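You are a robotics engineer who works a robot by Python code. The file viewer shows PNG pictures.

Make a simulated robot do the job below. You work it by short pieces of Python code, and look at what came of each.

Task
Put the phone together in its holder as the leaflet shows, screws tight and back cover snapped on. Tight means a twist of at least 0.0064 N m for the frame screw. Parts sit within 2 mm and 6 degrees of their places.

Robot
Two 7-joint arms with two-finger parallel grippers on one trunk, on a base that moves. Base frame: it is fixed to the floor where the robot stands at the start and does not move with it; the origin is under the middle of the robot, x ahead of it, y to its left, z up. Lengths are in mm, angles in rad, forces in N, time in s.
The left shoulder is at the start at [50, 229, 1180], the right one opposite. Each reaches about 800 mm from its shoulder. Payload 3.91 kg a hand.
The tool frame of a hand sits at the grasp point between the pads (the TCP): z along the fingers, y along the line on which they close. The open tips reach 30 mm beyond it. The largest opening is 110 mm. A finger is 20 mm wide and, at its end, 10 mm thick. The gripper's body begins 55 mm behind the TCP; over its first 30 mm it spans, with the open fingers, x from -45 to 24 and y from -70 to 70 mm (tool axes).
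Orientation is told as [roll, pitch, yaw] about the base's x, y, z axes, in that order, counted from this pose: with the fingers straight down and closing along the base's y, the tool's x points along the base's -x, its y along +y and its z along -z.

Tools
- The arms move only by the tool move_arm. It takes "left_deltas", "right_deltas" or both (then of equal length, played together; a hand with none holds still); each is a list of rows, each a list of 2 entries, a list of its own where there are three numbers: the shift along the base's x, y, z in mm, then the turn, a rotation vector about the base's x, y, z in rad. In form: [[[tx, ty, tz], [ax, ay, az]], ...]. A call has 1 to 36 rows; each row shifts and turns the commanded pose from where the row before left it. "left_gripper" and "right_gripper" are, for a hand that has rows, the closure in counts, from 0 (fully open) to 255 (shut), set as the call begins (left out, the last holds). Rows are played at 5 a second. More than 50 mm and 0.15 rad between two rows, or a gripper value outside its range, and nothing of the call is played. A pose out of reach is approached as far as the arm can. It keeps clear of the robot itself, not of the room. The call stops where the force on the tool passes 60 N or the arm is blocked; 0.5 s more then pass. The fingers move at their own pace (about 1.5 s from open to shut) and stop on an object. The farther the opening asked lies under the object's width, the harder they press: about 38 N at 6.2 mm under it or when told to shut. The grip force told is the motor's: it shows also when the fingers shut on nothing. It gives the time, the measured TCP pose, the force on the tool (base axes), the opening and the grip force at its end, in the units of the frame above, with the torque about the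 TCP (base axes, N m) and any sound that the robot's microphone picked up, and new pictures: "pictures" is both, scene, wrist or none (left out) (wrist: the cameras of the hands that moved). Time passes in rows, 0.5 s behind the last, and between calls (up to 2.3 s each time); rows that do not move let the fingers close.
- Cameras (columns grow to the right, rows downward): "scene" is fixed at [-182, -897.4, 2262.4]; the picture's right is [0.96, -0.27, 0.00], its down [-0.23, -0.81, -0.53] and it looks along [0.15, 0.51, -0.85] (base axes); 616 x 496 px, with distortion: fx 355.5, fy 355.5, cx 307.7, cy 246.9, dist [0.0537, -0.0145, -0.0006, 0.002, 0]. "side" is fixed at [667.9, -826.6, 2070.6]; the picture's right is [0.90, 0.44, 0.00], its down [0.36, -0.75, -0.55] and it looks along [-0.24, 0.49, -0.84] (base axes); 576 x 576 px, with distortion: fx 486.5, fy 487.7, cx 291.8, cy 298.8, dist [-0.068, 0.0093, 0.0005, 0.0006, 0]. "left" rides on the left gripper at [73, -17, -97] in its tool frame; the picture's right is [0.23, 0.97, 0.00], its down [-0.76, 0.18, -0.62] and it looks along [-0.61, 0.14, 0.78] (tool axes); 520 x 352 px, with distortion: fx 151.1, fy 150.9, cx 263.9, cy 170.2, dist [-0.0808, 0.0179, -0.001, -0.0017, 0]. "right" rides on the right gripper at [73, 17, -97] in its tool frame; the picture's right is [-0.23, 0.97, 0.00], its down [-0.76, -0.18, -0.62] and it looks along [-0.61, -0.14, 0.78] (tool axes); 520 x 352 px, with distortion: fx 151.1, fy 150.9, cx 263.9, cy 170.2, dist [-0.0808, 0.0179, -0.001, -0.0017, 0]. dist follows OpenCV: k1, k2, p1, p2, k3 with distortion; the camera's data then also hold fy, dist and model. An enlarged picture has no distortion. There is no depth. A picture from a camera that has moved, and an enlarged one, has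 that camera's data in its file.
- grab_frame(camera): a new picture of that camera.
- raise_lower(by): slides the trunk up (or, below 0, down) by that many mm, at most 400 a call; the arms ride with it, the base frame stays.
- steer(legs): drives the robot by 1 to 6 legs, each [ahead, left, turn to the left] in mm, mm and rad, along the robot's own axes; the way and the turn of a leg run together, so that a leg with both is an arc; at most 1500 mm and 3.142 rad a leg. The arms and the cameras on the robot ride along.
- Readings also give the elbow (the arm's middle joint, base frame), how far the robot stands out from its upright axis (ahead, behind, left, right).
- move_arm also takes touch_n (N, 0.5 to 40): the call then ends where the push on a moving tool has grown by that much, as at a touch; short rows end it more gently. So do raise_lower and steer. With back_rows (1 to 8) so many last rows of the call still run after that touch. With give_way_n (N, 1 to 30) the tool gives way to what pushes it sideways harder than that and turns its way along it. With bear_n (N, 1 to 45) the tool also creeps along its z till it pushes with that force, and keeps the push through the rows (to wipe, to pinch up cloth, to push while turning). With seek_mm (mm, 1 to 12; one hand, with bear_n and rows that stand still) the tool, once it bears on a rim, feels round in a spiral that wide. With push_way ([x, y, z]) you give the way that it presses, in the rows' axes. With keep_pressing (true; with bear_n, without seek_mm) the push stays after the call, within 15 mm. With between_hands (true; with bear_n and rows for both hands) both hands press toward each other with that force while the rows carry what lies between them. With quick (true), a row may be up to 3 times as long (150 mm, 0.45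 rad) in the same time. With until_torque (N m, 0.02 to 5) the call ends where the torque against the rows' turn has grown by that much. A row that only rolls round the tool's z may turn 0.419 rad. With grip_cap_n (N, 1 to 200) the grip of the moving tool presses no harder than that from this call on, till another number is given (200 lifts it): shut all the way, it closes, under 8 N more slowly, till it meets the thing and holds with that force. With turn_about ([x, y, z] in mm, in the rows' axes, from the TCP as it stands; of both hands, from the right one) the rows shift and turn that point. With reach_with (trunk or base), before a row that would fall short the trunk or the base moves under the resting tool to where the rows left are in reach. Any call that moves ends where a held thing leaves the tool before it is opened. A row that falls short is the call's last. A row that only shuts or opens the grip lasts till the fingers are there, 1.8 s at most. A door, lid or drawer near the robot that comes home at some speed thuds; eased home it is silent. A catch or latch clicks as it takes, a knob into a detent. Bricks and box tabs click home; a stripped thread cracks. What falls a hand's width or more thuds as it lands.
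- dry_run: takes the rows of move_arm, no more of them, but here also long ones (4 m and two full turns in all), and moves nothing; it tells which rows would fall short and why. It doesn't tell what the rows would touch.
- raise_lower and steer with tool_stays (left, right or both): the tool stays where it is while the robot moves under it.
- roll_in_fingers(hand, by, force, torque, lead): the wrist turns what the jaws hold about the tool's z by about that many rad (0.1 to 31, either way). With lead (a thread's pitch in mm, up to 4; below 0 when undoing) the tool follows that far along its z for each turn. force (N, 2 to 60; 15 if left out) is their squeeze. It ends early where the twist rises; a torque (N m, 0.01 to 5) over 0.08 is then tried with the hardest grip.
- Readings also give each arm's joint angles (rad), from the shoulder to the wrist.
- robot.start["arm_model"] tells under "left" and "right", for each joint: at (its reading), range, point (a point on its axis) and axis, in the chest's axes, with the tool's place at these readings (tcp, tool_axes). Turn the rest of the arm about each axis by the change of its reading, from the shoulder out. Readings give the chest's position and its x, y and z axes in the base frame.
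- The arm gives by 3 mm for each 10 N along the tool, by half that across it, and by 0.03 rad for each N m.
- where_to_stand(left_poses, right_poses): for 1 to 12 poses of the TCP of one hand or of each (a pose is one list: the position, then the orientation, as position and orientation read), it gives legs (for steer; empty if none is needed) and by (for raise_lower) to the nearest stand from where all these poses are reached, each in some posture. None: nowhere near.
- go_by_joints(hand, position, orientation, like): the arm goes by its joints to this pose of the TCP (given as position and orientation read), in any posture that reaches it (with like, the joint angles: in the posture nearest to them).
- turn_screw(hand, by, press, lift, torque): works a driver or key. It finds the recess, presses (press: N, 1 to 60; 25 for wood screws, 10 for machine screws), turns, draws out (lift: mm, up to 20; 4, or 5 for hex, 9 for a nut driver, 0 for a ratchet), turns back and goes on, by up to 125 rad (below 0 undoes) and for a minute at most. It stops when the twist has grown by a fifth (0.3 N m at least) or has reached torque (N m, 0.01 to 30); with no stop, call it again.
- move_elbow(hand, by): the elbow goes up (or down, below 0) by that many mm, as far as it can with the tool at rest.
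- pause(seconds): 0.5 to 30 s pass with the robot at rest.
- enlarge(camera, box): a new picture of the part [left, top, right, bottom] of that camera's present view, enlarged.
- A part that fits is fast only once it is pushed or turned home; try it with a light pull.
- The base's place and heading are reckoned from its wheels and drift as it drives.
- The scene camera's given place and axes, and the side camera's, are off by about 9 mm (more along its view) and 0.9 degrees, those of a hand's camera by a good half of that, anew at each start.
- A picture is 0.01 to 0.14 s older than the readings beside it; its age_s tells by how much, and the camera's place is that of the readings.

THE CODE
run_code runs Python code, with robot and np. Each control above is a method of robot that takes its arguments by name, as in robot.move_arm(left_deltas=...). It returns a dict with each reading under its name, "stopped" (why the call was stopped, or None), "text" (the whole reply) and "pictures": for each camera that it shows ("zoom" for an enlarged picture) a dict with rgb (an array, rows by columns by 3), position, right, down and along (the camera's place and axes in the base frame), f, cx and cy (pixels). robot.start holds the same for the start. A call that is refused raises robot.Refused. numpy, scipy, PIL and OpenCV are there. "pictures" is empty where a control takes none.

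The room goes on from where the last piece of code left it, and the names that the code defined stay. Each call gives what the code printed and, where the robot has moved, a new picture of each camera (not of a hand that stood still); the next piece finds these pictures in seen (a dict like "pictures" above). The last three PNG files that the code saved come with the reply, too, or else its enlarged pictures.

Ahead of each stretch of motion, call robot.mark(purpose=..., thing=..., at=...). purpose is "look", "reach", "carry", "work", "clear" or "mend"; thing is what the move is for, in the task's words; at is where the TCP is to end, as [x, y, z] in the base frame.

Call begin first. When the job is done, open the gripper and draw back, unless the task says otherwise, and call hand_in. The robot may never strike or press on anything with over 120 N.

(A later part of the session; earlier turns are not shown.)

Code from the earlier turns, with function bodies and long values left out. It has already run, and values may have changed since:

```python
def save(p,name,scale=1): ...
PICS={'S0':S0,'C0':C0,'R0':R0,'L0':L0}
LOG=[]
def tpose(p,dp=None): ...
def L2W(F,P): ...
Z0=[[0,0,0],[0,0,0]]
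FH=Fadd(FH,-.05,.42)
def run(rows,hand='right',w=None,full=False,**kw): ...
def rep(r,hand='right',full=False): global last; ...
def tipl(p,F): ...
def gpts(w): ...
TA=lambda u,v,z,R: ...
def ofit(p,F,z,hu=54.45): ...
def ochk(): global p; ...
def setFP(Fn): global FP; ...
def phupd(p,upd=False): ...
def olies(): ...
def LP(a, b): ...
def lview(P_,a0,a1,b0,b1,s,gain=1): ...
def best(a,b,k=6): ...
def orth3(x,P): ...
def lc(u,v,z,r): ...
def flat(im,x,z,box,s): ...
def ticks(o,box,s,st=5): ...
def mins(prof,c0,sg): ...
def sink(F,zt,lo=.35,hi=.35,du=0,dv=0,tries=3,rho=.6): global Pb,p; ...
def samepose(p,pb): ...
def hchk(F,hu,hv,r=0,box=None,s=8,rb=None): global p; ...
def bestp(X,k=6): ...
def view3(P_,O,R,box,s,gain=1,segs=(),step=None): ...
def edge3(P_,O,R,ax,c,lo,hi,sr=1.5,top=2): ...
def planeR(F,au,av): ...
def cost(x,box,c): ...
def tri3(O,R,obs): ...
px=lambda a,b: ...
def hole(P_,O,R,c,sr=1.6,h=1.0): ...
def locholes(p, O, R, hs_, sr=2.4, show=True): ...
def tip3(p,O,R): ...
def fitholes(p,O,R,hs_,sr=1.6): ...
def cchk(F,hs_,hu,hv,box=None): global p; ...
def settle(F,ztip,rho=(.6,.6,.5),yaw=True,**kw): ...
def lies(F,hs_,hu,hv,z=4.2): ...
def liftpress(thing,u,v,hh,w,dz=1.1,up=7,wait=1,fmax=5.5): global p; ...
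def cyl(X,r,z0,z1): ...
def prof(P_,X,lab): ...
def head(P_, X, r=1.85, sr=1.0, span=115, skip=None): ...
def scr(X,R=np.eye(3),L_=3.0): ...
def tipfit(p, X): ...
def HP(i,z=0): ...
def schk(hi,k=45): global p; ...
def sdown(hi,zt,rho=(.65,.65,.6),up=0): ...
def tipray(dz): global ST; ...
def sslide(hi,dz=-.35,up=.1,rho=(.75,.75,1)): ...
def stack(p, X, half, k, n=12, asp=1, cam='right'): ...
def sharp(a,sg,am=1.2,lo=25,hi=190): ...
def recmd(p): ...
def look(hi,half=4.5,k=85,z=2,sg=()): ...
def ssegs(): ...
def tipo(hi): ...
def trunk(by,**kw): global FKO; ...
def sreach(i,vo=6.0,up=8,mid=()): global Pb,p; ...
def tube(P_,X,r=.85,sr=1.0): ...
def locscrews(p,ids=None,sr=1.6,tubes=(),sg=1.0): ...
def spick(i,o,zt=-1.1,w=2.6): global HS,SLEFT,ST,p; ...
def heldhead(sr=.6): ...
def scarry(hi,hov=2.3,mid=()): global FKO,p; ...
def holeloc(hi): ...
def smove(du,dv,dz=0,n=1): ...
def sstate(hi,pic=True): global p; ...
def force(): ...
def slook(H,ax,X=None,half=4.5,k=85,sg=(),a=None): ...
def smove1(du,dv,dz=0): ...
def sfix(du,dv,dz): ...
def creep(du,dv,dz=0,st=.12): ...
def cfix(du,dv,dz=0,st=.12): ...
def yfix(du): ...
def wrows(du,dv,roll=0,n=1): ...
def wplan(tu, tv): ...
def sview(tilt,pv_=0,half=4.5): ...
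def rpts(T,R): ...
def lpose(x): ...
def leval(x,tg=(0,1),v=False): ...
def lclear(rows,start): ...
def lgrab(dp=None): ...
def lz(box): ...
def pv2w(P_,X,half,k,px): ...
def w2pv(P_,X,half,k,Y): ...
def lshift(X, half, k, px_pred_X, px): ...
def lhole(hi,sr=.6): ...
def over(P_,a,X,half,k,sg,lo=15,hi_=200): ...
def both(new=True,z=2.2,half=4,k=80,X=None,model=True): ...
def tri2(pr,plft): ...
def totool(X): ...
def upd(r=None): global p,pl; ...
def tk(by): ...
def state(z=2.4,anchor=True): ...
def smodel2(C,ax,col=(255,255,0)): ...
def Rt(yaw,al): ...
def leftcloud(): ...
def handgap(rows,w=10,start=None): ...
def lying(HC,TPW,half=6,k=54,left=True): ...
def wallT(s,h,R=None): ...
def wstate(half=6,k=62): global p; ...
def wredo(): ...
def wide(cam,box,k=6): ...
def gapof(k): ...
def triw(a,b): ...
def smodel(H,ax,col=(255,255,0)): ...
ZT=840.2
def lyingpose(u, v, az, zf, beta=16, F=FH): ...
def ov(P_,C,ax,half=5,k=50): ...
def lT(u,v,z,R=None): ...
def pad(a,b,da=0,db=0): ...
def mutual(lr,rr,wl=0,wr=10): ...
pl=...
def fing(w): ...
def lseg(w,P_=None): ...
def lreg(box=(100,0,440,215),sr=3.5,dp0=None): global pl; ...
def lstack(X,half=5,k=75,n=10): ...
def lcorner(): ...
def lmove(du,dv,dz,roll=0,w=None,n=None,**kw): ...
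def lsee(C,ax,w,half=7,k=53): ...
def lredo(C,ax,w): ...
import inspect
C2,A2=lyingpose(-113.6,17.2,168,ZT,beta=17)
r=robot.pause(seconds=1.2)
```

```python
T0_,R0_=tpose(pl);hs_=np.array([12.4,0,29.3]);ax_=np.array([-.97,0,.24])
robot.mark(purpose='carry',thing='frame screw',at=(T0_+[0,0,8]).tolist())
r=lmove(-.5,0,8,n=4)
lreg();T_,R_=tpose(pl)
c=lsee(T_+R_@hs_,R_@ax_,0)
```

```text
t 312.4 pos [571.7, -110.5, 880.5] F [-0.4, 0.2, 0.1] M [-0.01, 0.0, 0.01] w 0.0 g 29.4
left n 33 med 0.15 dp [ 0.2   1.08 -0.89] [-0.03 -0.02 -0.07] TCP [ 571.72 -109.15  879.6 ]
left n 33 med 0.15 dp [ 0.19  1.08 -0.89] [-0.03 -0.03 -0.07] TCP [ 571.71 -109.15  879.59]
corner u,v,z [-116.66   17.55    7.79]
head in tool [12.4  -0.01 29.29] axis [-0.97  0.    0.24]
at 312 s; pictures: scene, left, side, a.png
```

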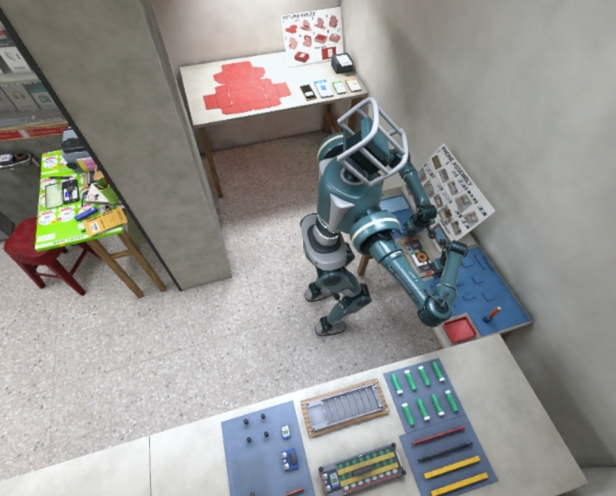

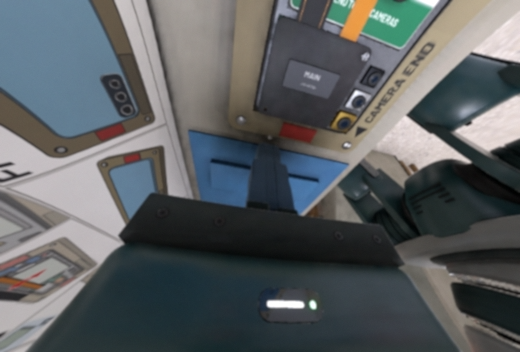

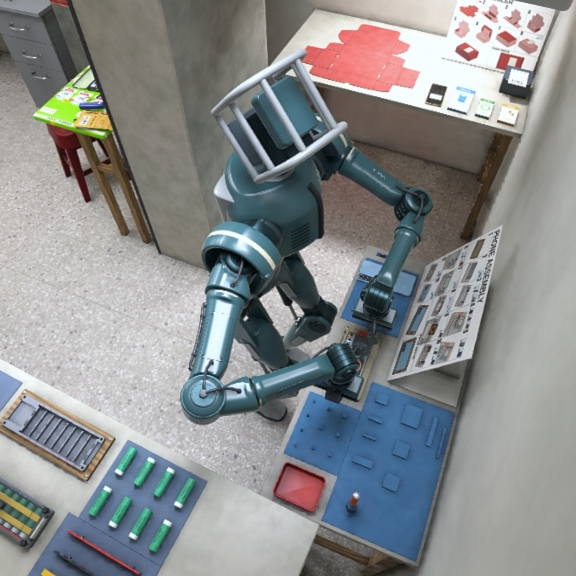

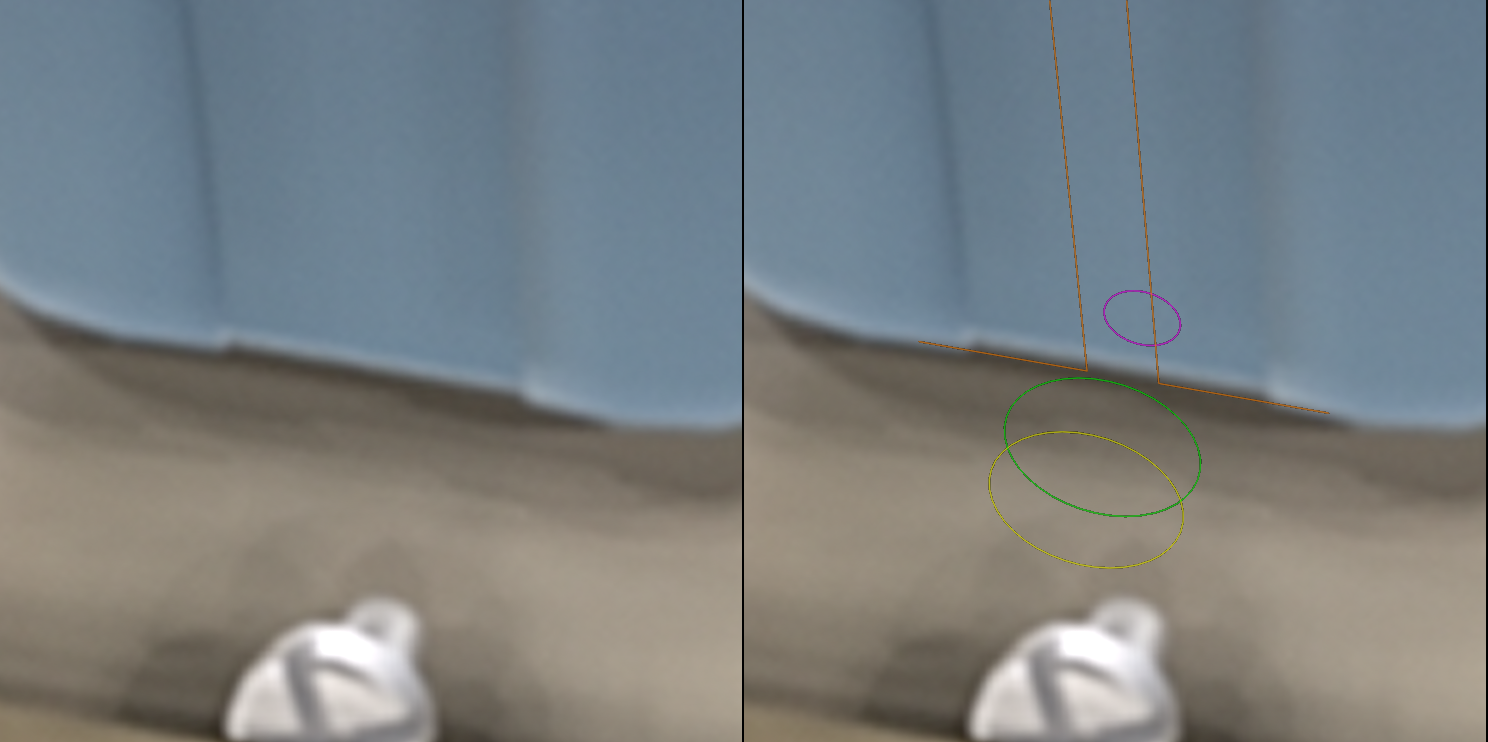

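```python
C2,A2=lyingpose(-112.6,17.2,174,ZT,beta=18)
c=lsee(C2,A2,0,half=8,k=46)
```

```text
left n 33 med 0.14 dp [ 0.2   1.08 -0.89] [-0.03 -0.03 -0.07] TCP [ 571.71 -109.15  879.6 ]
corner u,v,z [-116.66   17.56    7.79]
head in tool [15.09  0.37 35.14] axis [-0.87 -0.1   0.48]
at 312 s; pictures: a.png
```

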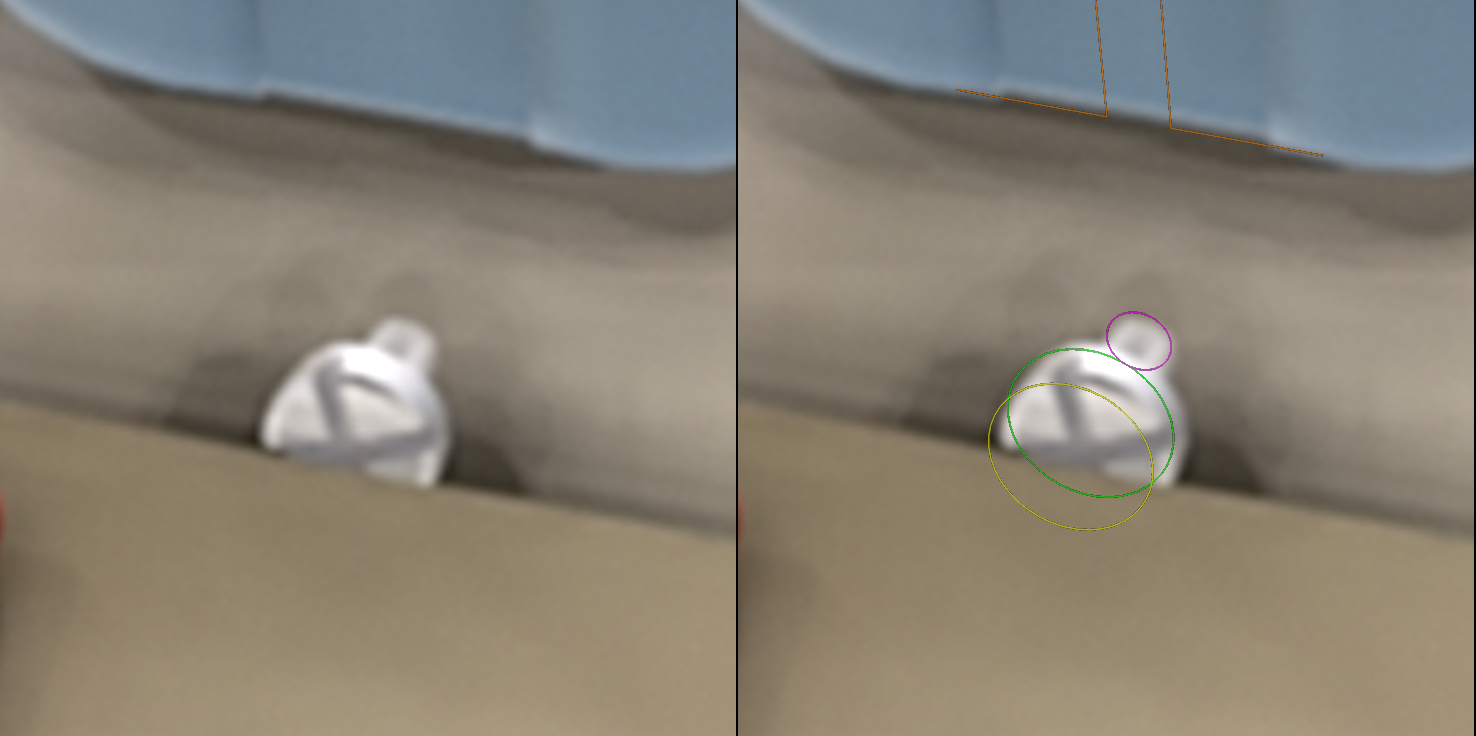

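```python
C2,A2=lyingpose(-112.7,17.5,178,ZT,beta=18)
ims=[]
for v in (42,-8):
    X=L2W(FH,[-125.1,v,ZT+1])[0];a=lstack(X,6,60,8)
    sg=[(L2W(FH,[[-125.1,v-8,ZT+h],[-125.1,v+8,ZT+h]]),(255,255,0)) for h in (0,2)]
    ims.append(over(pl,a,X,6,60,sg,10,150))
save(np.vstack(ims),'a.png')
```

```text
at 312 s; pictures: a.png
```

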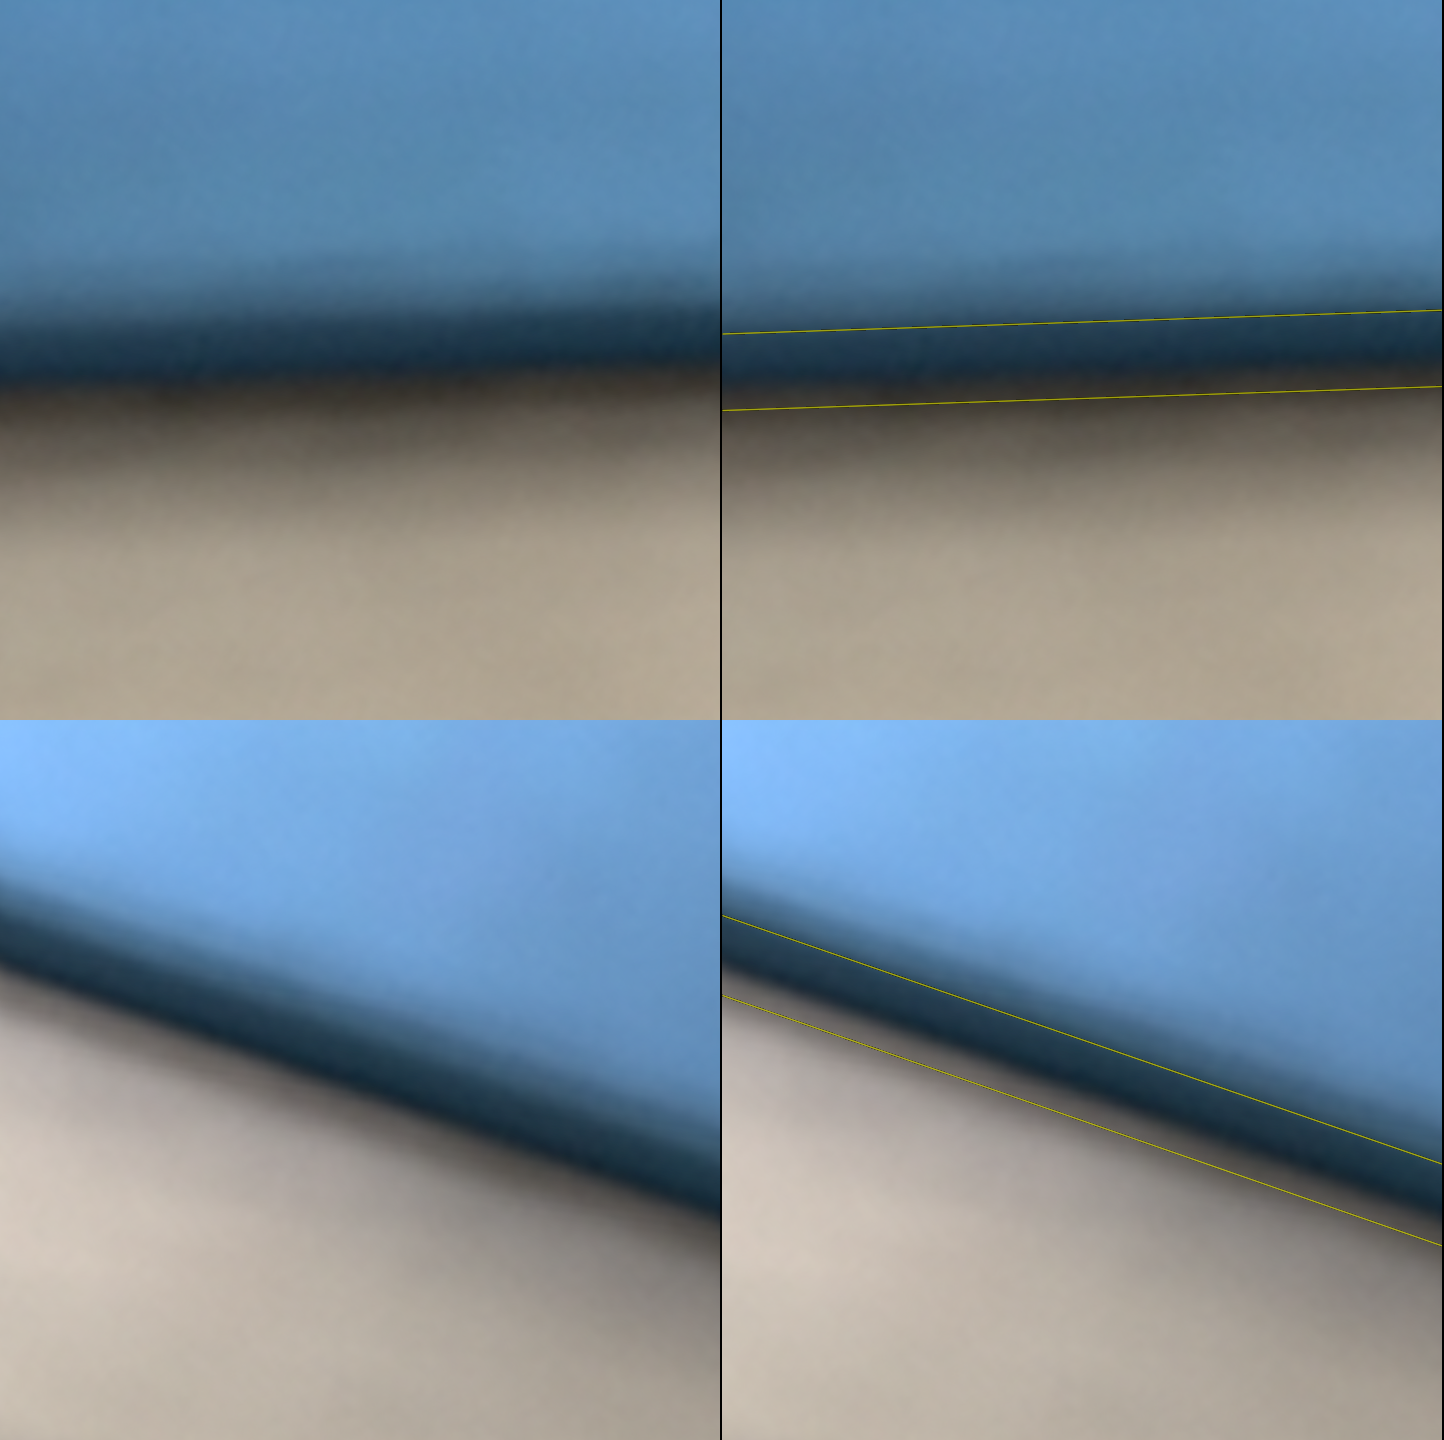

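```python
import os,glob
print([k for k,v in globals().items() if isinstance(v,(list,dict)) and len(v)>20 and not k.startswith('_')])
print(sorted(glob.glob('*.png'))[:80])
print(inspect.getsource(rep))
k=list(PICS)[-1];print(k,PICS[k].keys())
z=robot.enlarge(camera='side',box=[385,220,505,390])['pictures']['zoom'];save(z['rgb'],'a.png')
```

```text
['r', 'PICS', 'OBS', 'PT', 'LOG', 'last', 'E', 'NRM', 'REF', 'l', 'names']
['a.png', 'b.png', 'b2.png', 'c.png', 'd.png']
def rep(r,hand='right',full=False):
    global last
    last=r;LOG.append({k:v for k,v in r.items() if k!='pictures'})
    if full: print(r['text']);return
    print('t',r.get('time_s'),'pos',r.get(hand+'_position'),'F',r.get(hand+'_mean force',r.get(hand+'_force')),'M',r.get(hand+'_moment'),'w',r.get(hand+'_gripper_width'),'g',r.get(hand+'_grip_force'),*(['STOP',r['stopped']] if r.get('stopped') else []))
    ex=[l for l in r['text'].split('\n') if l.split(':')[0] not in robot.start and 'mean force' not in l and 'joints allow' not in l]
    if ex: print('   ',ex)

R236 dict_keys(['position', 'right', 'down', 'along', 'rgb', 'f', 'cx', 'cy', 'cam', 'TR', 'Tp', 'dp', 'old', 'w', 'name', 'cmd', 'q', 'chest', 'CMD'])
at 312 s; pictures: a.png
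```

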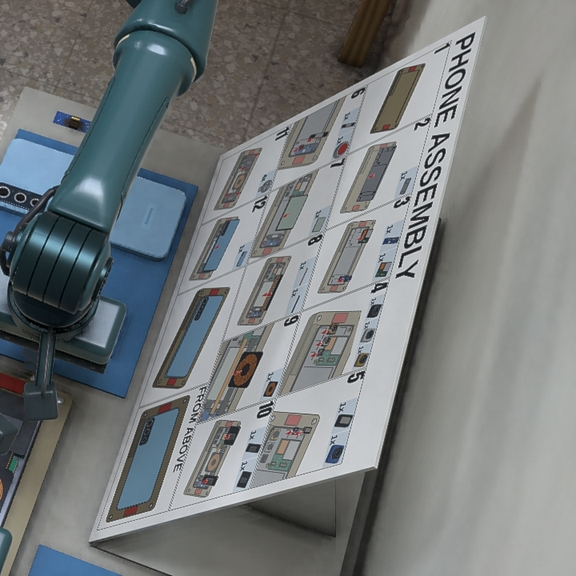

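```python
for l in LOG:
    if l['time_s']>195: print(l['time_s'],'R',l['right_position'],l['right_gripper_width'],l['right_grip_force'],l.get('right_mean force',l['right_force']),'| L',l['left_gripper_width'],l['left_grip_force'])
```

```text
197.2 R [702.1, -498.1, 874.5] 35.8 0.0 [-0.2, 0.0, 0.3] | L 110.0 0.0
197.7 R [700.7, -497.7, 877.2] 35.8 0.1 [0.6, 0.2, -0.3] | L 110.0 0.0
199.1 R [700.8, -497.7, 877.5] 26.4 4.2 [-0.03, 0.07, -0.04] | L 110.0 0.0
202.8 R [566.2, -298.4, 893.1] 26.4 4.2 [-0.4, 0.6, 0.0] | L 110.0 0.1
203.7 R [567.3, -296.7, 892.5] 26.4 4.3 [0.0, 0.2, -0.2] | L 110.0 0.0
204.3 R [567.1, -296.8, 892.5] 31.2 0.0 [0.27, 0.11, 0.1] | L 110.0 0.1
205.1 R [566.2, -297.7, 899.3] 31.2 0.0 [-0.6, 0.1, 0.0] | L 110.0 0.1
208.3 R [563.9, -296.4, 895.0] 2.1 0.0 [-0.7, -1.3, 5.6] | L 110.0 0.1
209.2 R [566.1, -298.1, 903.4] 2.1 0.1 [0.4, 0.6, -0.8] | L 110.0 0.1
211.5 R [765.0, -485.8, 887.0] 62.1 0.2 [-0.2, -0.2, 0.5] | L 110.0 0.0
212.5 R [763.4, -486.1, 879.1] 62.1 0.0 [-0.2, 0.1, -0.5] | L 110.0 0.1
213.4 R [765.0, -486.7, 880.0] 62.1 0.0 [0.6, -0.7, -0.5] | L 110.0 0.1
215.1 R [765.0, -486.7, 880.0] 51.1 4.2 [-0.07, -0.06, 0.1] | L 110.0 0.0
218.4 R [565.0, -173.0, 894.9] 51.1 4.0 [0.0, 0.3, -0.1] | L 110.0 0.0
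219.3 R [564.3, -176.4, 891.9] 51.1 4.1 [0.3, 1.2, 0.5] | L 110.0 0.1
219.9 R [563.0, -176.4, 891.4] 56.3 0.0 [0.27, -0.15, -0.19] | L 110.0 0.1
220.7 R [563.4, -175.4, 899.3] 56.3 0.1 [0.3, -0.5, 0.3] | L 110.0 0.0
221.8 R [568.9, -179.1, 893.2] 6.5 0.8 [-1.1, 1.6, 2.5] | L 110.0 0.0
224.5 R [519.2, -377.3, 880.8] 10.5 0.1 [0.8, -0.2, 0.2] | L 110.0 0.0
225.0 R [517.3, -378.9, 882.6] 10.5 0.1 [0.3, 0.3, 0.4] | L 110.0 0.2
226.4 R [517.3, -378.9, 883.0] 3.1 8.0 [0.3, -0.16, 0.52] | L 110.0 0.0
227.5 R [517.3, -378.7, 895.0] 3.7 8.3 [0.6, -0.4, 0.6] | L 110.0 0.1
229.6 R [536.1, -290.9, 897.9] 3.7 8.5 [-0.4, 0.5, 0.6] | L 110.0 0.1
230.8 R [539.0, -291.1, 896.0] 3.3 8.9 [0.03, -0.43, 1.25] | L 110.0 0.0
231.9 R [536.8, -289.0, 894.3] 3.2 7.6 [-0.55, -0.01, 1.23] | L 110.0 0.1
232.7 R [536.9, -289.3, 894.2] 1.1 0.6 [-0.9, 0.7, 0.9] | L 110.0 0.0
233.2 R [536.9, -289.3, 894.3] 13.4 0.0 [0.17, -0.13, 0.3] | L 110.0 0.0
234.0 R [536.9, -290.0, 901.4] 13.4 0.1 [-0.7, 0.3, 0.8] | L 110.0 0.0
236.0 R [521.0, -419.7, 883.1] 10.4 0.0 [-0.3, 0.9, 0.4] | L 110.0 0.0
236.7 R [520.9, -420.0, 881.7] 10.4 0.1 [-0.2, 0.4, -0.1] | L 110.0 0.0
237.2 R [520.9, -420.0, 881.6] 3.6 4.1 [-0.32, -0.14, 0.15] | L 110.0 0.0
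238.0 R [521.0, -419.2, 887.9] 3.6 3.8 [-1.2, -0.2, 1.5] | L 110.0 0.0
240.3 R [602.6, -286.8, 898.3] 3.6 3.7 [0.5, 0.0, -0.2] | L 110.0 0.1
241.0 R [601.0, -287.5, 896.5] 3.6 3.8 [-0.8, -0.4, -0.4] | L 110.0 0.0
241.6 R [600.3, -287.3, 894.3] 3.6 4.1 [0.1, -0.9, 1.0] | L 110.0 0.1
242.1 R [600.4, -288.0, 894.8] 3.6 3.9 [-0.2, 0.5, 0.0] | L 110.0 0.1
242.6 R [600.4, -288.0, 894.9] 3.5 3.6 [-0.09, 0.29, 0.12] | L 110.0 0.0
243.4 R [600.3, -288.0, 894.7] 3.6 4.0 [0.3, 0.5, 1.4] | L 110.0 0.1
244.0 R [600.3, -288.0, 894.6] 9.2 0.2 [-0.08, 0.59, 0.54] | L 110.0 0.1
246.3 R [522.1, -463.4, 882.4] 9.2 0.0 [1.0, 0.6, -0.2] | L 110.0 0.1
247.0 R [522.7, -462.1, 882.6] 9.2 0.2 [0.7, -0.5, -0.8] | L 110.0 0.0
247.7 R [521.4, -461.3, 881.9] 9.2 0.0 [-0.3, 0.1, 0.4] | L 110.0 0.0
248.4 R [521.4, -462.4, 881.6] 9.2 0.0 [0.0, 0.9, -0.1] | L 110.0 0.1
249.0 R [522.0, -463.3, 881.6] 9.2 0.1 [0.0, 0.0, 0.3] | L 110.0 0.1
249.6 R [522.0, -463.4, 881.5] 3.3 4.8 [0.12, -0.28, 0.2] | L 110.0 0.0
250.2 R [522.6, -462.0, 888.0] 3.3 4.5 [0.2, 0.7, -0.3] | L 110.0 0.1
253.5 R [592.4, -153.4, 898.4] 3.3 4.5 [0.7, -0.1, -0.3] | L 110.0 0.1
254.0 R [593.1, -153.3, 896.7] 3.3 4.4 [-0.1, -0.1, 0.0] | L 110.0 0.1
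254.5 R [593.1, -153.2, 896.7] 3.3 4.5 [0.0, 0.2, -0.2] | L 110.0 0.1
255.2 R [590.8, -153.3, 894.6] 3.3 4.9 [0.1, 0.2, 0.5] | L 110.0 0.0
255.7 R [592.1, -153.6, 895.5] 3.3 4.1 [0.6, -0.5, 0.2] | L 110.0 0.1
256.2 R [592.2, -153.7, 895.6] 3.3 4.8 [-0.2, 1.6, 0.2] | L 110.0 0.1
256.9 R [592.2, -153.8, 895.5] 3.3 4.5 [0.0, -0.3, 0.5] | L 110.0 0.1
257.5 R [591.4, -152.8, 894.8] 3.3 4.6 [-0.1, 0.5, 0.5] | L 110.0 0.1
258.0 R [591.6, -153.3, 895.0] 3.6 4.4 [-0.5, -0.2, 0.4] | L 110.0 0.0
259.0 R [591.6, -153.3, 895.4] 3.6 4.4 [-0.4, -0.9, -0.6] | L 110.0 0.1
259.6 R [592.0, -153.7, 892.4] 3.6 4.6 [0.4, 0.1, 0.6] | L 110.0 0.0
260.4 R [592.0, -153.5, 892.4] 3.6 4.9 [-0.3, 1.2, -0.2] | L 110.0 0.1
261.5 R [591.6, -152.6, 892.6] 3.6 4.7 [-0.08, 0.56, 0.09] | L 110.0 0.1
262.6 R [591.5, -153.8, 891.8] 3.6 4.0 [-0.66, -0.18, 1.92] | L 110.0 0.0
266.7 R [594.1, -153.9, 893.1] 3.6 4.2 [0.8, 0.4, 1.8] | L 0.2 29.7
267.2 R [592.7, -154.1, 892.3] 3.6 4.4 [0.4, -0.3, 0.7] | L 0.2 29.6
268.2 R [591.0, -153.1, 894.1] 3.6 4.5 [0.17, 0.04, 0.14] | L 0.2 29.9
268.9 R [590.7, -153.2, 893.6] 3.6 4.6 [-0.2, -0.4, -0.4] | L 0.2 28.8
269.4 R [592.0, -152.9, 891.3] 3.6 4.2 [-0.3, -0.7, 1.5] | L 0.2 30.0
270.2 R [592.1, -152.7, 891.4] 3.6 4.1 [-0.4, -0.4, 0.6] | L 0.2 29.3
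270.6 R [592.1, -152.5, 891.3] 3.6 4.0 [0.3, 0.2, 2.7] | L 0.2 29.5
271.2 R [592.1, -152.9, 891.3] 6.9 0.2 [0.55, 0.82, 2.3] | L 0.2 30.0
272.0 R [592.0, -152.8, 891.3] 11.7 0.1 [0.33, 0.37, 3.01] | L 0.2 29.1
277.0 R [587.3, -159.1, 895.4] 15.8 0.0 [-0.6, -0.6, -0.2] | L 0.2 28.9
277.5 R [587.2, -157.4, 894.3] 15.8 0.0 [0.6, 0.4, -0.7] | L 0.2 29.4
278.1 R [588.0, -157.4, 893.1] 15.8 0.1 [0.4, -0.4, -0.2] | L 0.2 29.8
278.8 R [588.0, -157.3, 893.0] 3.3 37.5 [-0.32, 0.15, 0.0] | L 0.2 29.1
279.6 R [587.6, -158.3, 896.0] 3.5 0.0 [0.9, 0.6, -0.2] | L 0.2 29.2
286.3 R [524.8, -503.5, 883.0] 9.1 0.1 [0.0, -0.9, 0.4] | L 0.2 29.3
287.0 R [525.9, -504.3, 883.3] 9.1 0.1 [-0.4, -0.6, 0.4] | L 0.2 29.6
287.6 R [525.9, -504.3, 883.3] 9.1 0.0 [-0.1, -0.5, 0.3] | L 0.2 29.6
288.1 R [524.9, -503.9, 882.8] 9.1 0.1 [0.9, -0.6, 1.2] | L 0.2 29.9
288.7 R [524.8, -503.8, 882.7] 9.1 0.1 [-0.6, 0.6, 0.6] | L 0.2 29.7
289.2 R [524.8, -503.8, 882.8] 3.2 6.0 [0.19, -0.2, 0.21] | L 0.2 29.7
290.0 R [524.3, -503.2, 888.6] 3.8 6.0 [0.3, 0.2, 0.5] | L 0.2 29.8
293.2 R [552.1, -198.1, 900.6] 3.8 5.9 [-0.5, 0.6, -0.2] | L 0.2 29.6
293.8 R [552.9, -196.4, 897.7] 3.8 6.3 [0.1, -0.3, -0.6] | L 0.2 29.6
294.6 R [551.0, -198.0, 896.7] 3.8 5.5 [0.2, 0.2, 0.1] | L 0.2 29.4
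295.2 R [551.2, -198.0, 896.9] 3.8 6.2 [0.1, 0.2, -0.4] | L 0.2 29.1
295.6 R [552.3, -198.7, 898.0] 3.8 5.7 [0.5, -0.3, 0.3] | L 0.2 29.3
296.1 R [552.5, -198.8, 898.1] 3.8 6.1 [-0.4, 0.3, -0.5] | L 0.2 29.5
296.6 R [552.4, -198.7, 898.1] 3.8 6.6 [-0.3, 0.7, 0.0] | L 0.2 29.3
297.5 R [552.4, -198.7, 898.1] 3.8 6.2 [0.3, 0.6, -0.2] | L 0.2 29.5
298.4 R [550.1, -199.2, 897.6] 3.8 6.4 [0.0, 0.4, -0.2] | L 0.2 29.3
298.9 R [552.4, -198.4, 897.4] 3.8 6.9 [1.0, 0.7, -1.0] | L 0.2 30.0
299.7 R [552.6, -197.9, 895.3] 2.1 0.0 [-0.6, -0.2, 0.5] | L 0.2 29.8
303.3 R [564.4, -369.7, 934.6] 9.5 0.1 [0.4, -0.2, 0.2] | L 0.2 29.6
304.3 R [564.3, -369.6, 934.6] 9.5 0.1 [-0.2, -0.1, 0.4] | L 1.8 0.1
305.5 R [564.2, -369.5, 934.6] 9.5 0.1 [0.5, -0.2, -0.1] | L 1.8 0.1
306.8 R [564.3, -369.6, 934.6] 9.5 0.1 [-1.1, -0.1, -0.9] | L 1.8 0.0
307.3 R [564.3, -369.6, 934.7] 9.5 0.1 [-0.9, -0.2, -0.3] | L 1.8 0.1
308.0 R [564.3, -369.6, 934.6] 9.5 0.0 [-0.1, 1.3, 0.5] | L 5.9 0.1
308.7 R [563.8, -370.0, 933.1] 9.5 0.1 [-0.6, 0.0, -0.5] | L 5.9 0.0
310.1 R [563.7, -369.9, 933.2] 9.5 0.1 [0.05, -0.08, 0.0] | L 0.0 29.7
312.4 R [563.8, -370.0, 933.2] 9.5 0.1 [-0.5, 0.2, -0.7] | L 0.0 29.4
at 312 s; pictures: none, as the robot has not moved
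```

```python
robot.mark(purpose='mend',thing='frame screw',at=tpose(pl)[0].tolist())
r=run([Z0]*3,hand='left',w=.86)
print(r['text'][-400:])
```

```text
t 313.1 pos [571.8, -110.4, 880.4] F [0.11, -0.15, -0.38] M [-0.01, 0.01, 0.0] w 0.0 g 29.9
angles: [1.196, 1.347, -1.401, 2.196, -1.747, 1.459, -0.759]
right_elbow: [352.4, -586.9, 1160.4]
left joints allow a turn about the tool's z of: [2.967, -2.967]
trunk travel left (down, up): [-407.0, 96.0]
robot x, y, heading: [217.5, -61.5, 0.012]
stands out: [413.0, 295.0, 295.0, 591.0]
chest position: [216.4, -56.8, 1188.9]
chest axes: [[1.0, 0.0091, 0.0], [-0.0091, 1.0, 0.0], [0.0, 0.0, 1.0]]
at 313 s; pictures: scene, side
```

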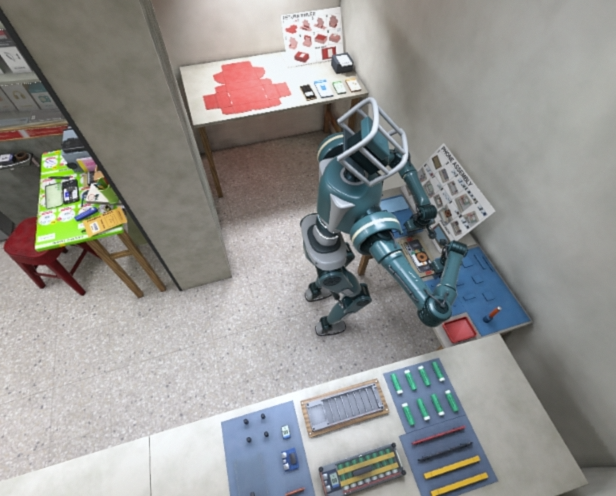

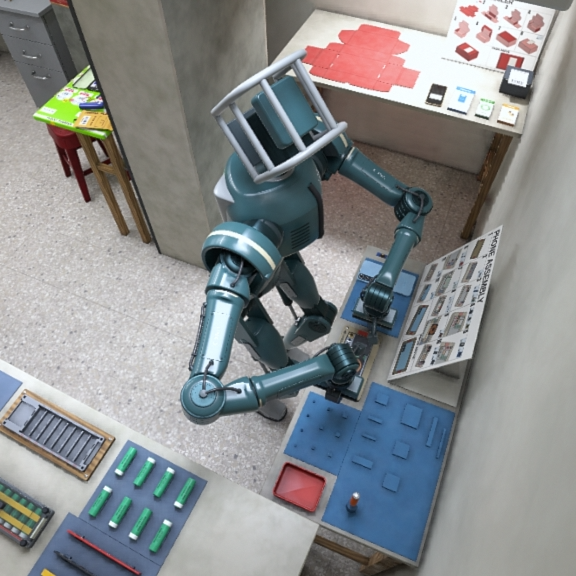

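```python
r=robot.move_arm(left_deltas=[Z0]*3,left_gripper=252);rep(r,'left')
r=robot.pause(seconds=.5);rep(r,'left')
c=lsee(C2,A2,r['left_gripper_width'],half=8,k=46)
```

```text
t 313.9 pos [571.7, -110.5, 880.4] F [-0.08, 0.08, -0.21] M [-0.03, -0.01, 0.04] w 0.0 g 29.3
t 314.4 pos [571.7, -110.5, 880.4] F [-0.1, 0.05, -0.07] M [-0.01, -0.03, 0.01] w 0.0 g 29.1
left n 33 med 0.15 dp [ 0.25  1.09 -0.91] [-0.02 -0.03 -0.08] TCP [ 571.72 -109.14  879.48]
corner u,v,z [-116.68   17.56    7.68]
head in tool [14.99  0.08 35.04] axis [-0.87 -0.03  0.49]
at 314 s; pictures: scene, side, a.png
```

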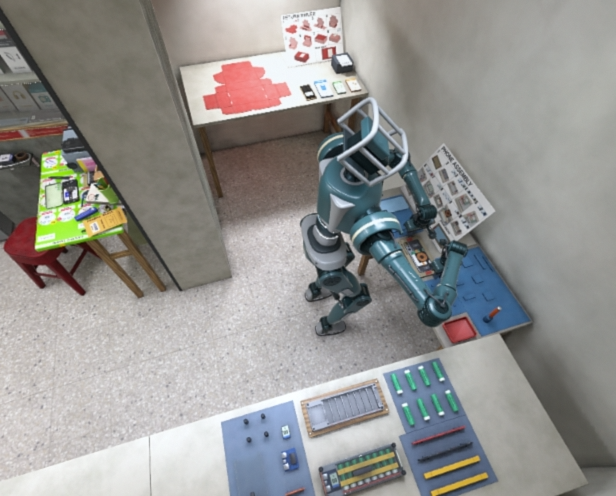

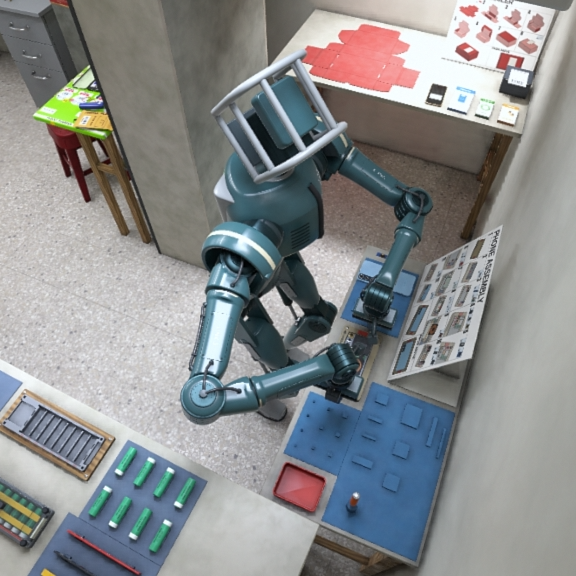

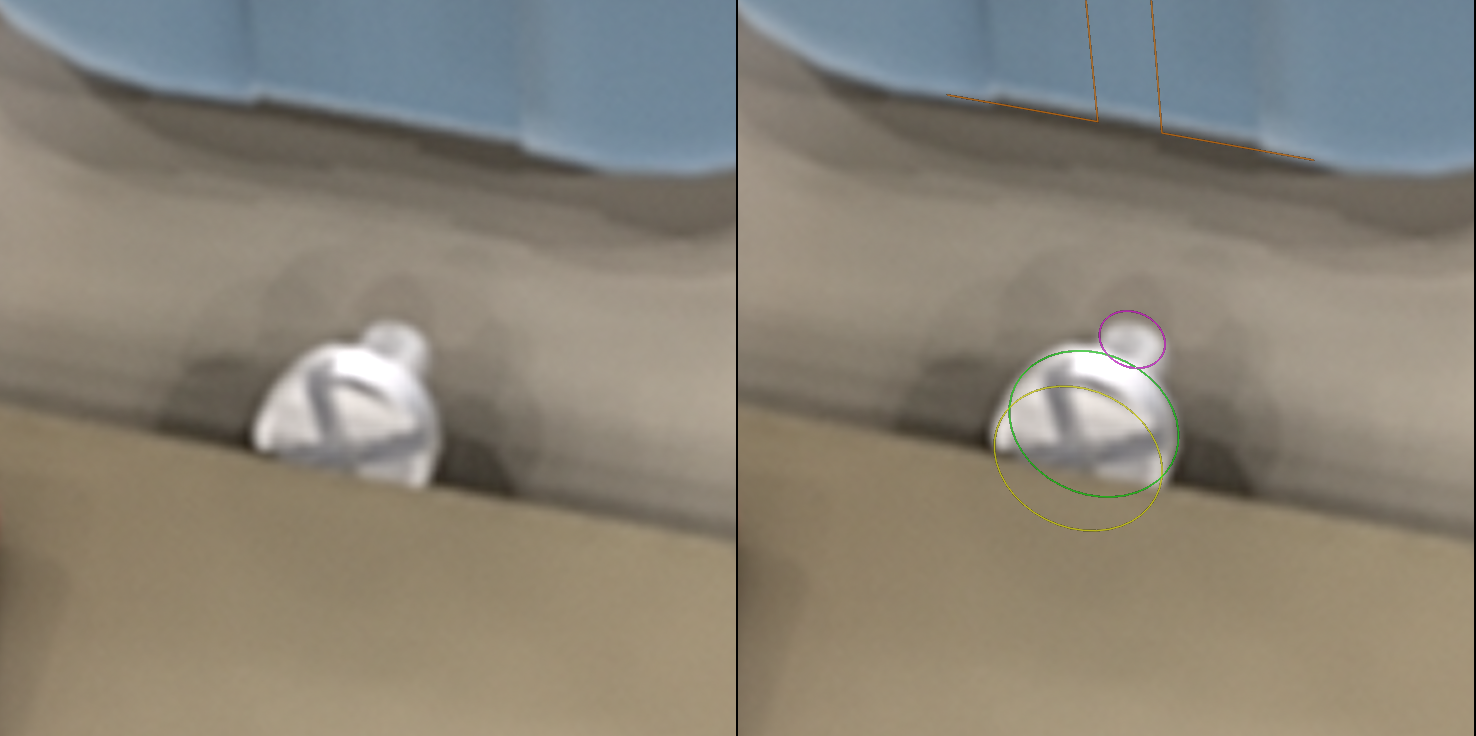

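```python
r=robot.move_arm(left_deltas=[Z0],left_gripper=243);rep(r,'left')
r=robot.move_arm(left_deltas=[Z0]*2,left_gripper=252);rep(r,'left')
```

```text
t 315.2 pos [571.7, -110.5, 880.4] F [-0.09, 0.16, 0.08] M [-0.04, 0.0, 0.0] w 6.0 g 0.1
t 316.0 pos [571.7, -110.5, 880.4] F [-0.08, 0.21, -0.03] M [0.03, 0.0, 0.01] w 0.1 g 29.3
at 316 s; pictures: scene, side
```

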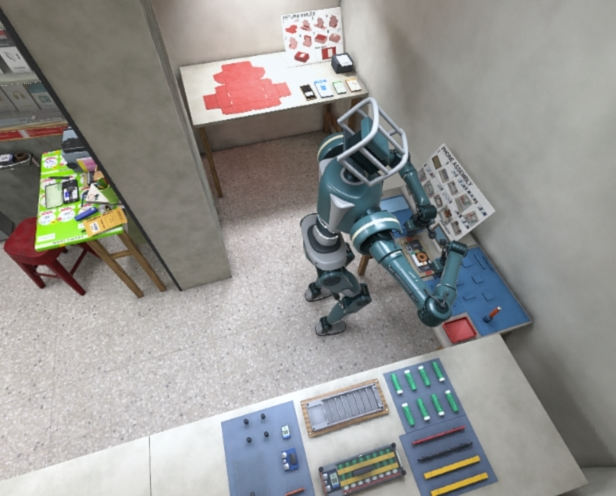

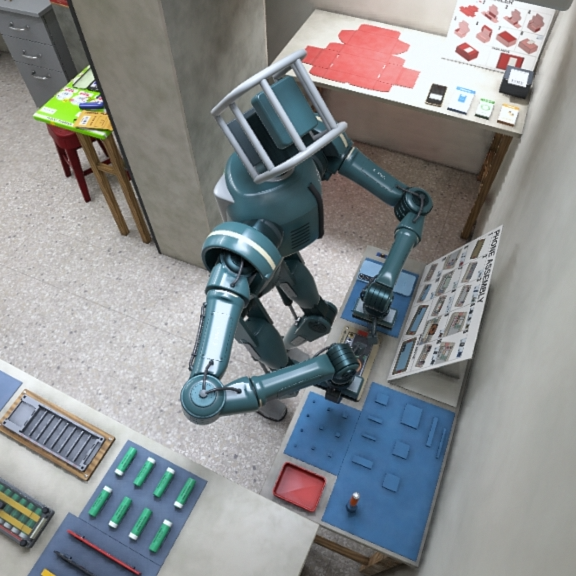

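```python
r=robot.move_arm(left_deltas=[Z0]*3,left_gripper=251);rep(r,'left')
c=lsee(C2,A2,r['left_gripper_width'],half=8,k=46)
```

```text
t 316.7 pos [571.7, -110.5, 880.4] F [0.09, 0.06, -0.04] M [0.0, 0.03, 0.0] w 0.1 g 29.5
left n 33 med 0.14 dp [ 0.21  1.11 -0.93] [-0.02 -0.03 -0.08] TCP [ 571.73 -109.11  879.46]
corner u,v,z [-116.7    17.57    7.65]
head in tool [15.01  0.09 35.01] axis [-0.87 -0.03  0.49]
at 317 s; pictures: scene, side, a.png
```

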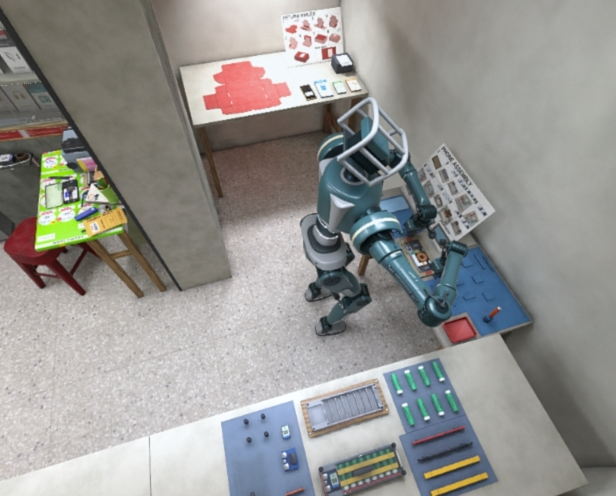

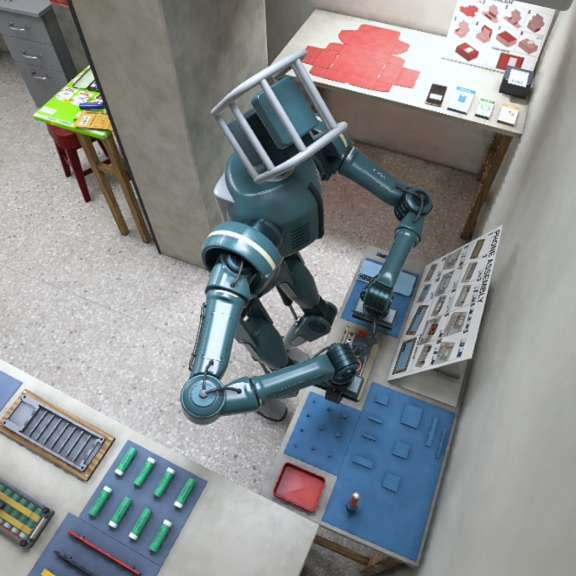

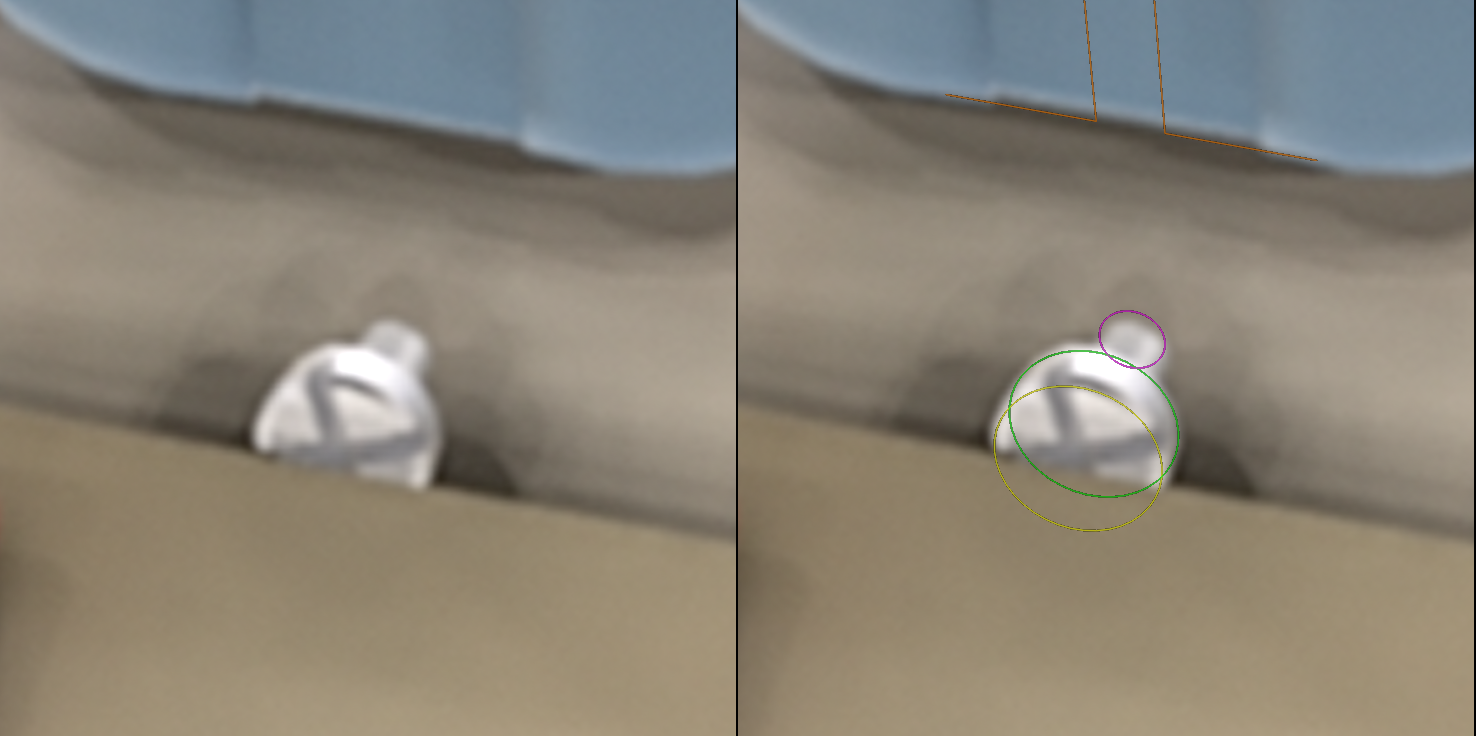

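```python
robot.mark(purpose='reach',thing='frame screw',at=lT(-115.4,17.45,1.2).tolist())
r=lmove(1.2,-.1,-4.6,w=5.2)
c=lsee(C2,A2,5.9)
```

```text
t 317.4 pos [571.0, -110.6, 874.1] F [0.2, -0.6, 0.0] M [0.01, -0.01, -0.04] w 6.1 g 0.1
left n 33 med 0.17 dp [ 0.55  0.99 -0.08] [-0.02  0.03 -0.04] TCP [ 571.41 -110.01  874.82]
corner u,v,z [-115.83   17.2     3.01]
head in tool [13.27 -0.3  30.63] axis [-0.87 -0.03  0.49]
at 317 s; pictures: scene, left, side, a.png
```

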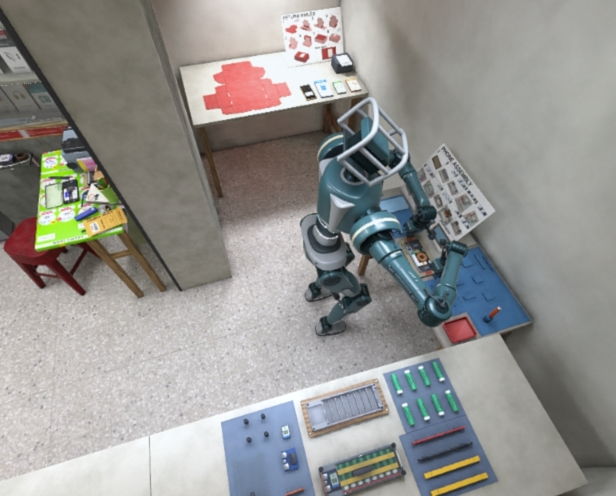

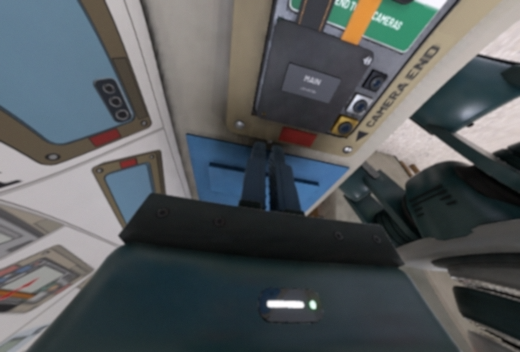

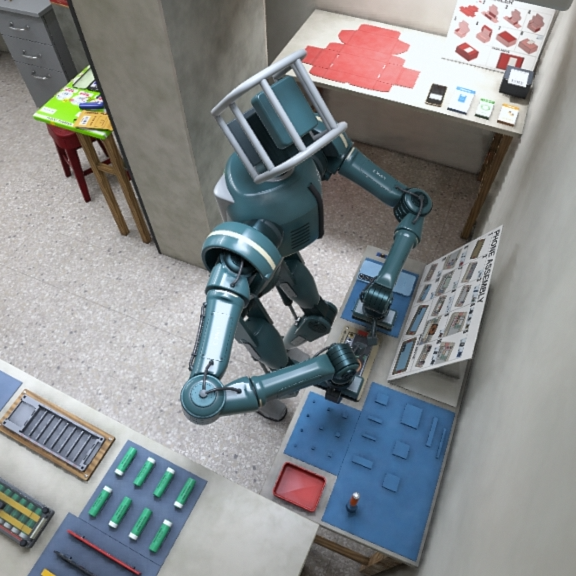

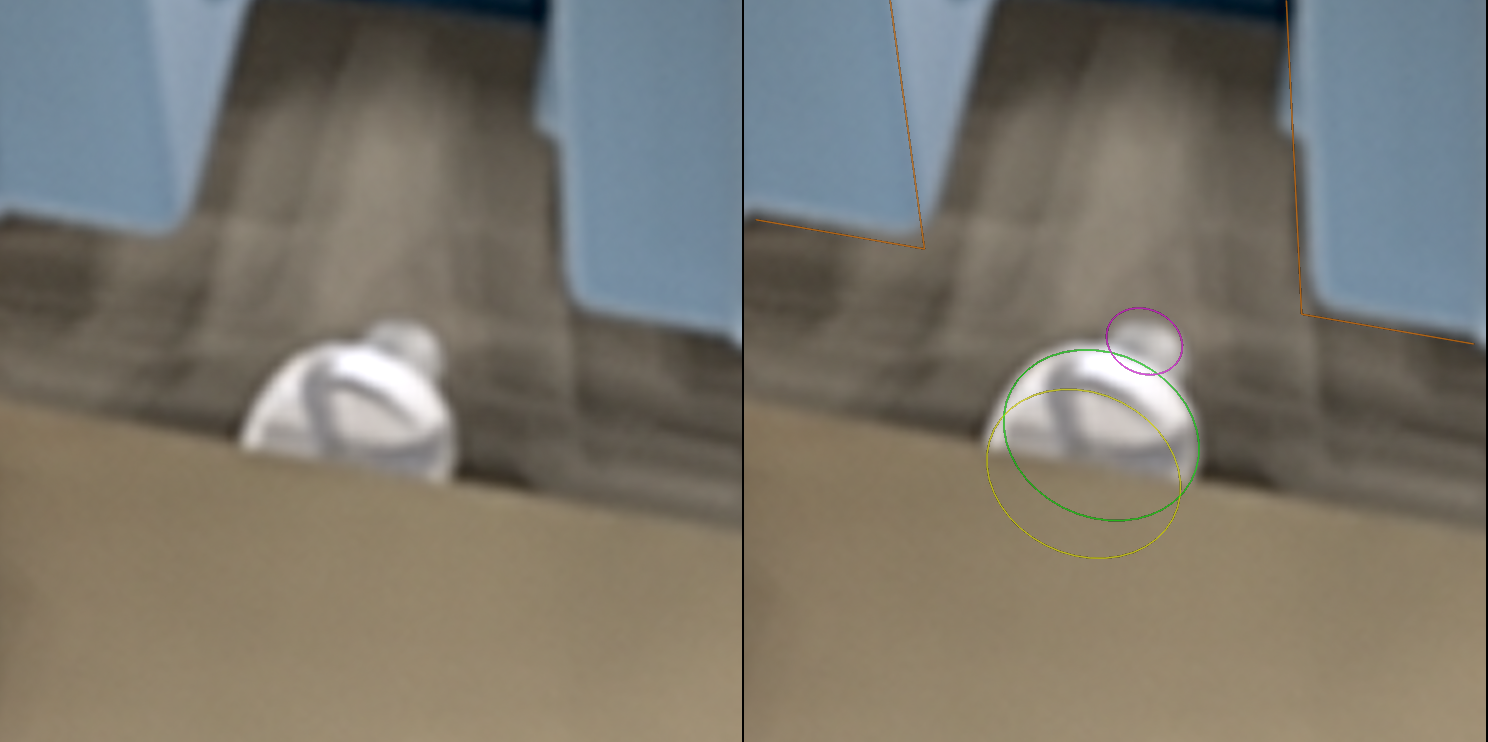

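```python
r=tk(-1.9);print(r['left_force'])
lreg();c=lcorner()
if c[2]<1.6:
    r=robot.move_arm(left_deltas=[Z0]*2,left_gripper=249);rep(r,'left')
c=lsee(C2,A2,r['left_gripper_width'])
```

```text
t 318.2 pos [564.5, -369.7, 931.8] F [-0.1, -0.5, -0.3] M [-0.02, -0.04, 0.01] w 9.5 g 0.0
[0.4, 0.0, -1.2]
left n 31 med 0.20 dp [ 0.26  1.09 -0.46] [ 0.01  0.01 -0.11] TCP [ 571.46 -110.18  873.19]
corner u,v,z [-115.64   17.25    1.38]
t 318.7 pos [571.5, -110.5, 872.9] F [-0.28, -0.12, -0.23] M [-0.04, 0.01, 0.01] w 8.1 g 0.1
left n 30 med 0.19 dp [ 0.16  1.11 -0.47] [ 0.01  0.   -0.11] TCP [ 571.36 -110.05  872.98]
corner u,v,z [-115.77   17.15    1.18]
head in tool [12.86 -0.35 28.84] axis [-0.87 -0.03  0.49]
at 319 s; pictures: scene, side, a.png
```

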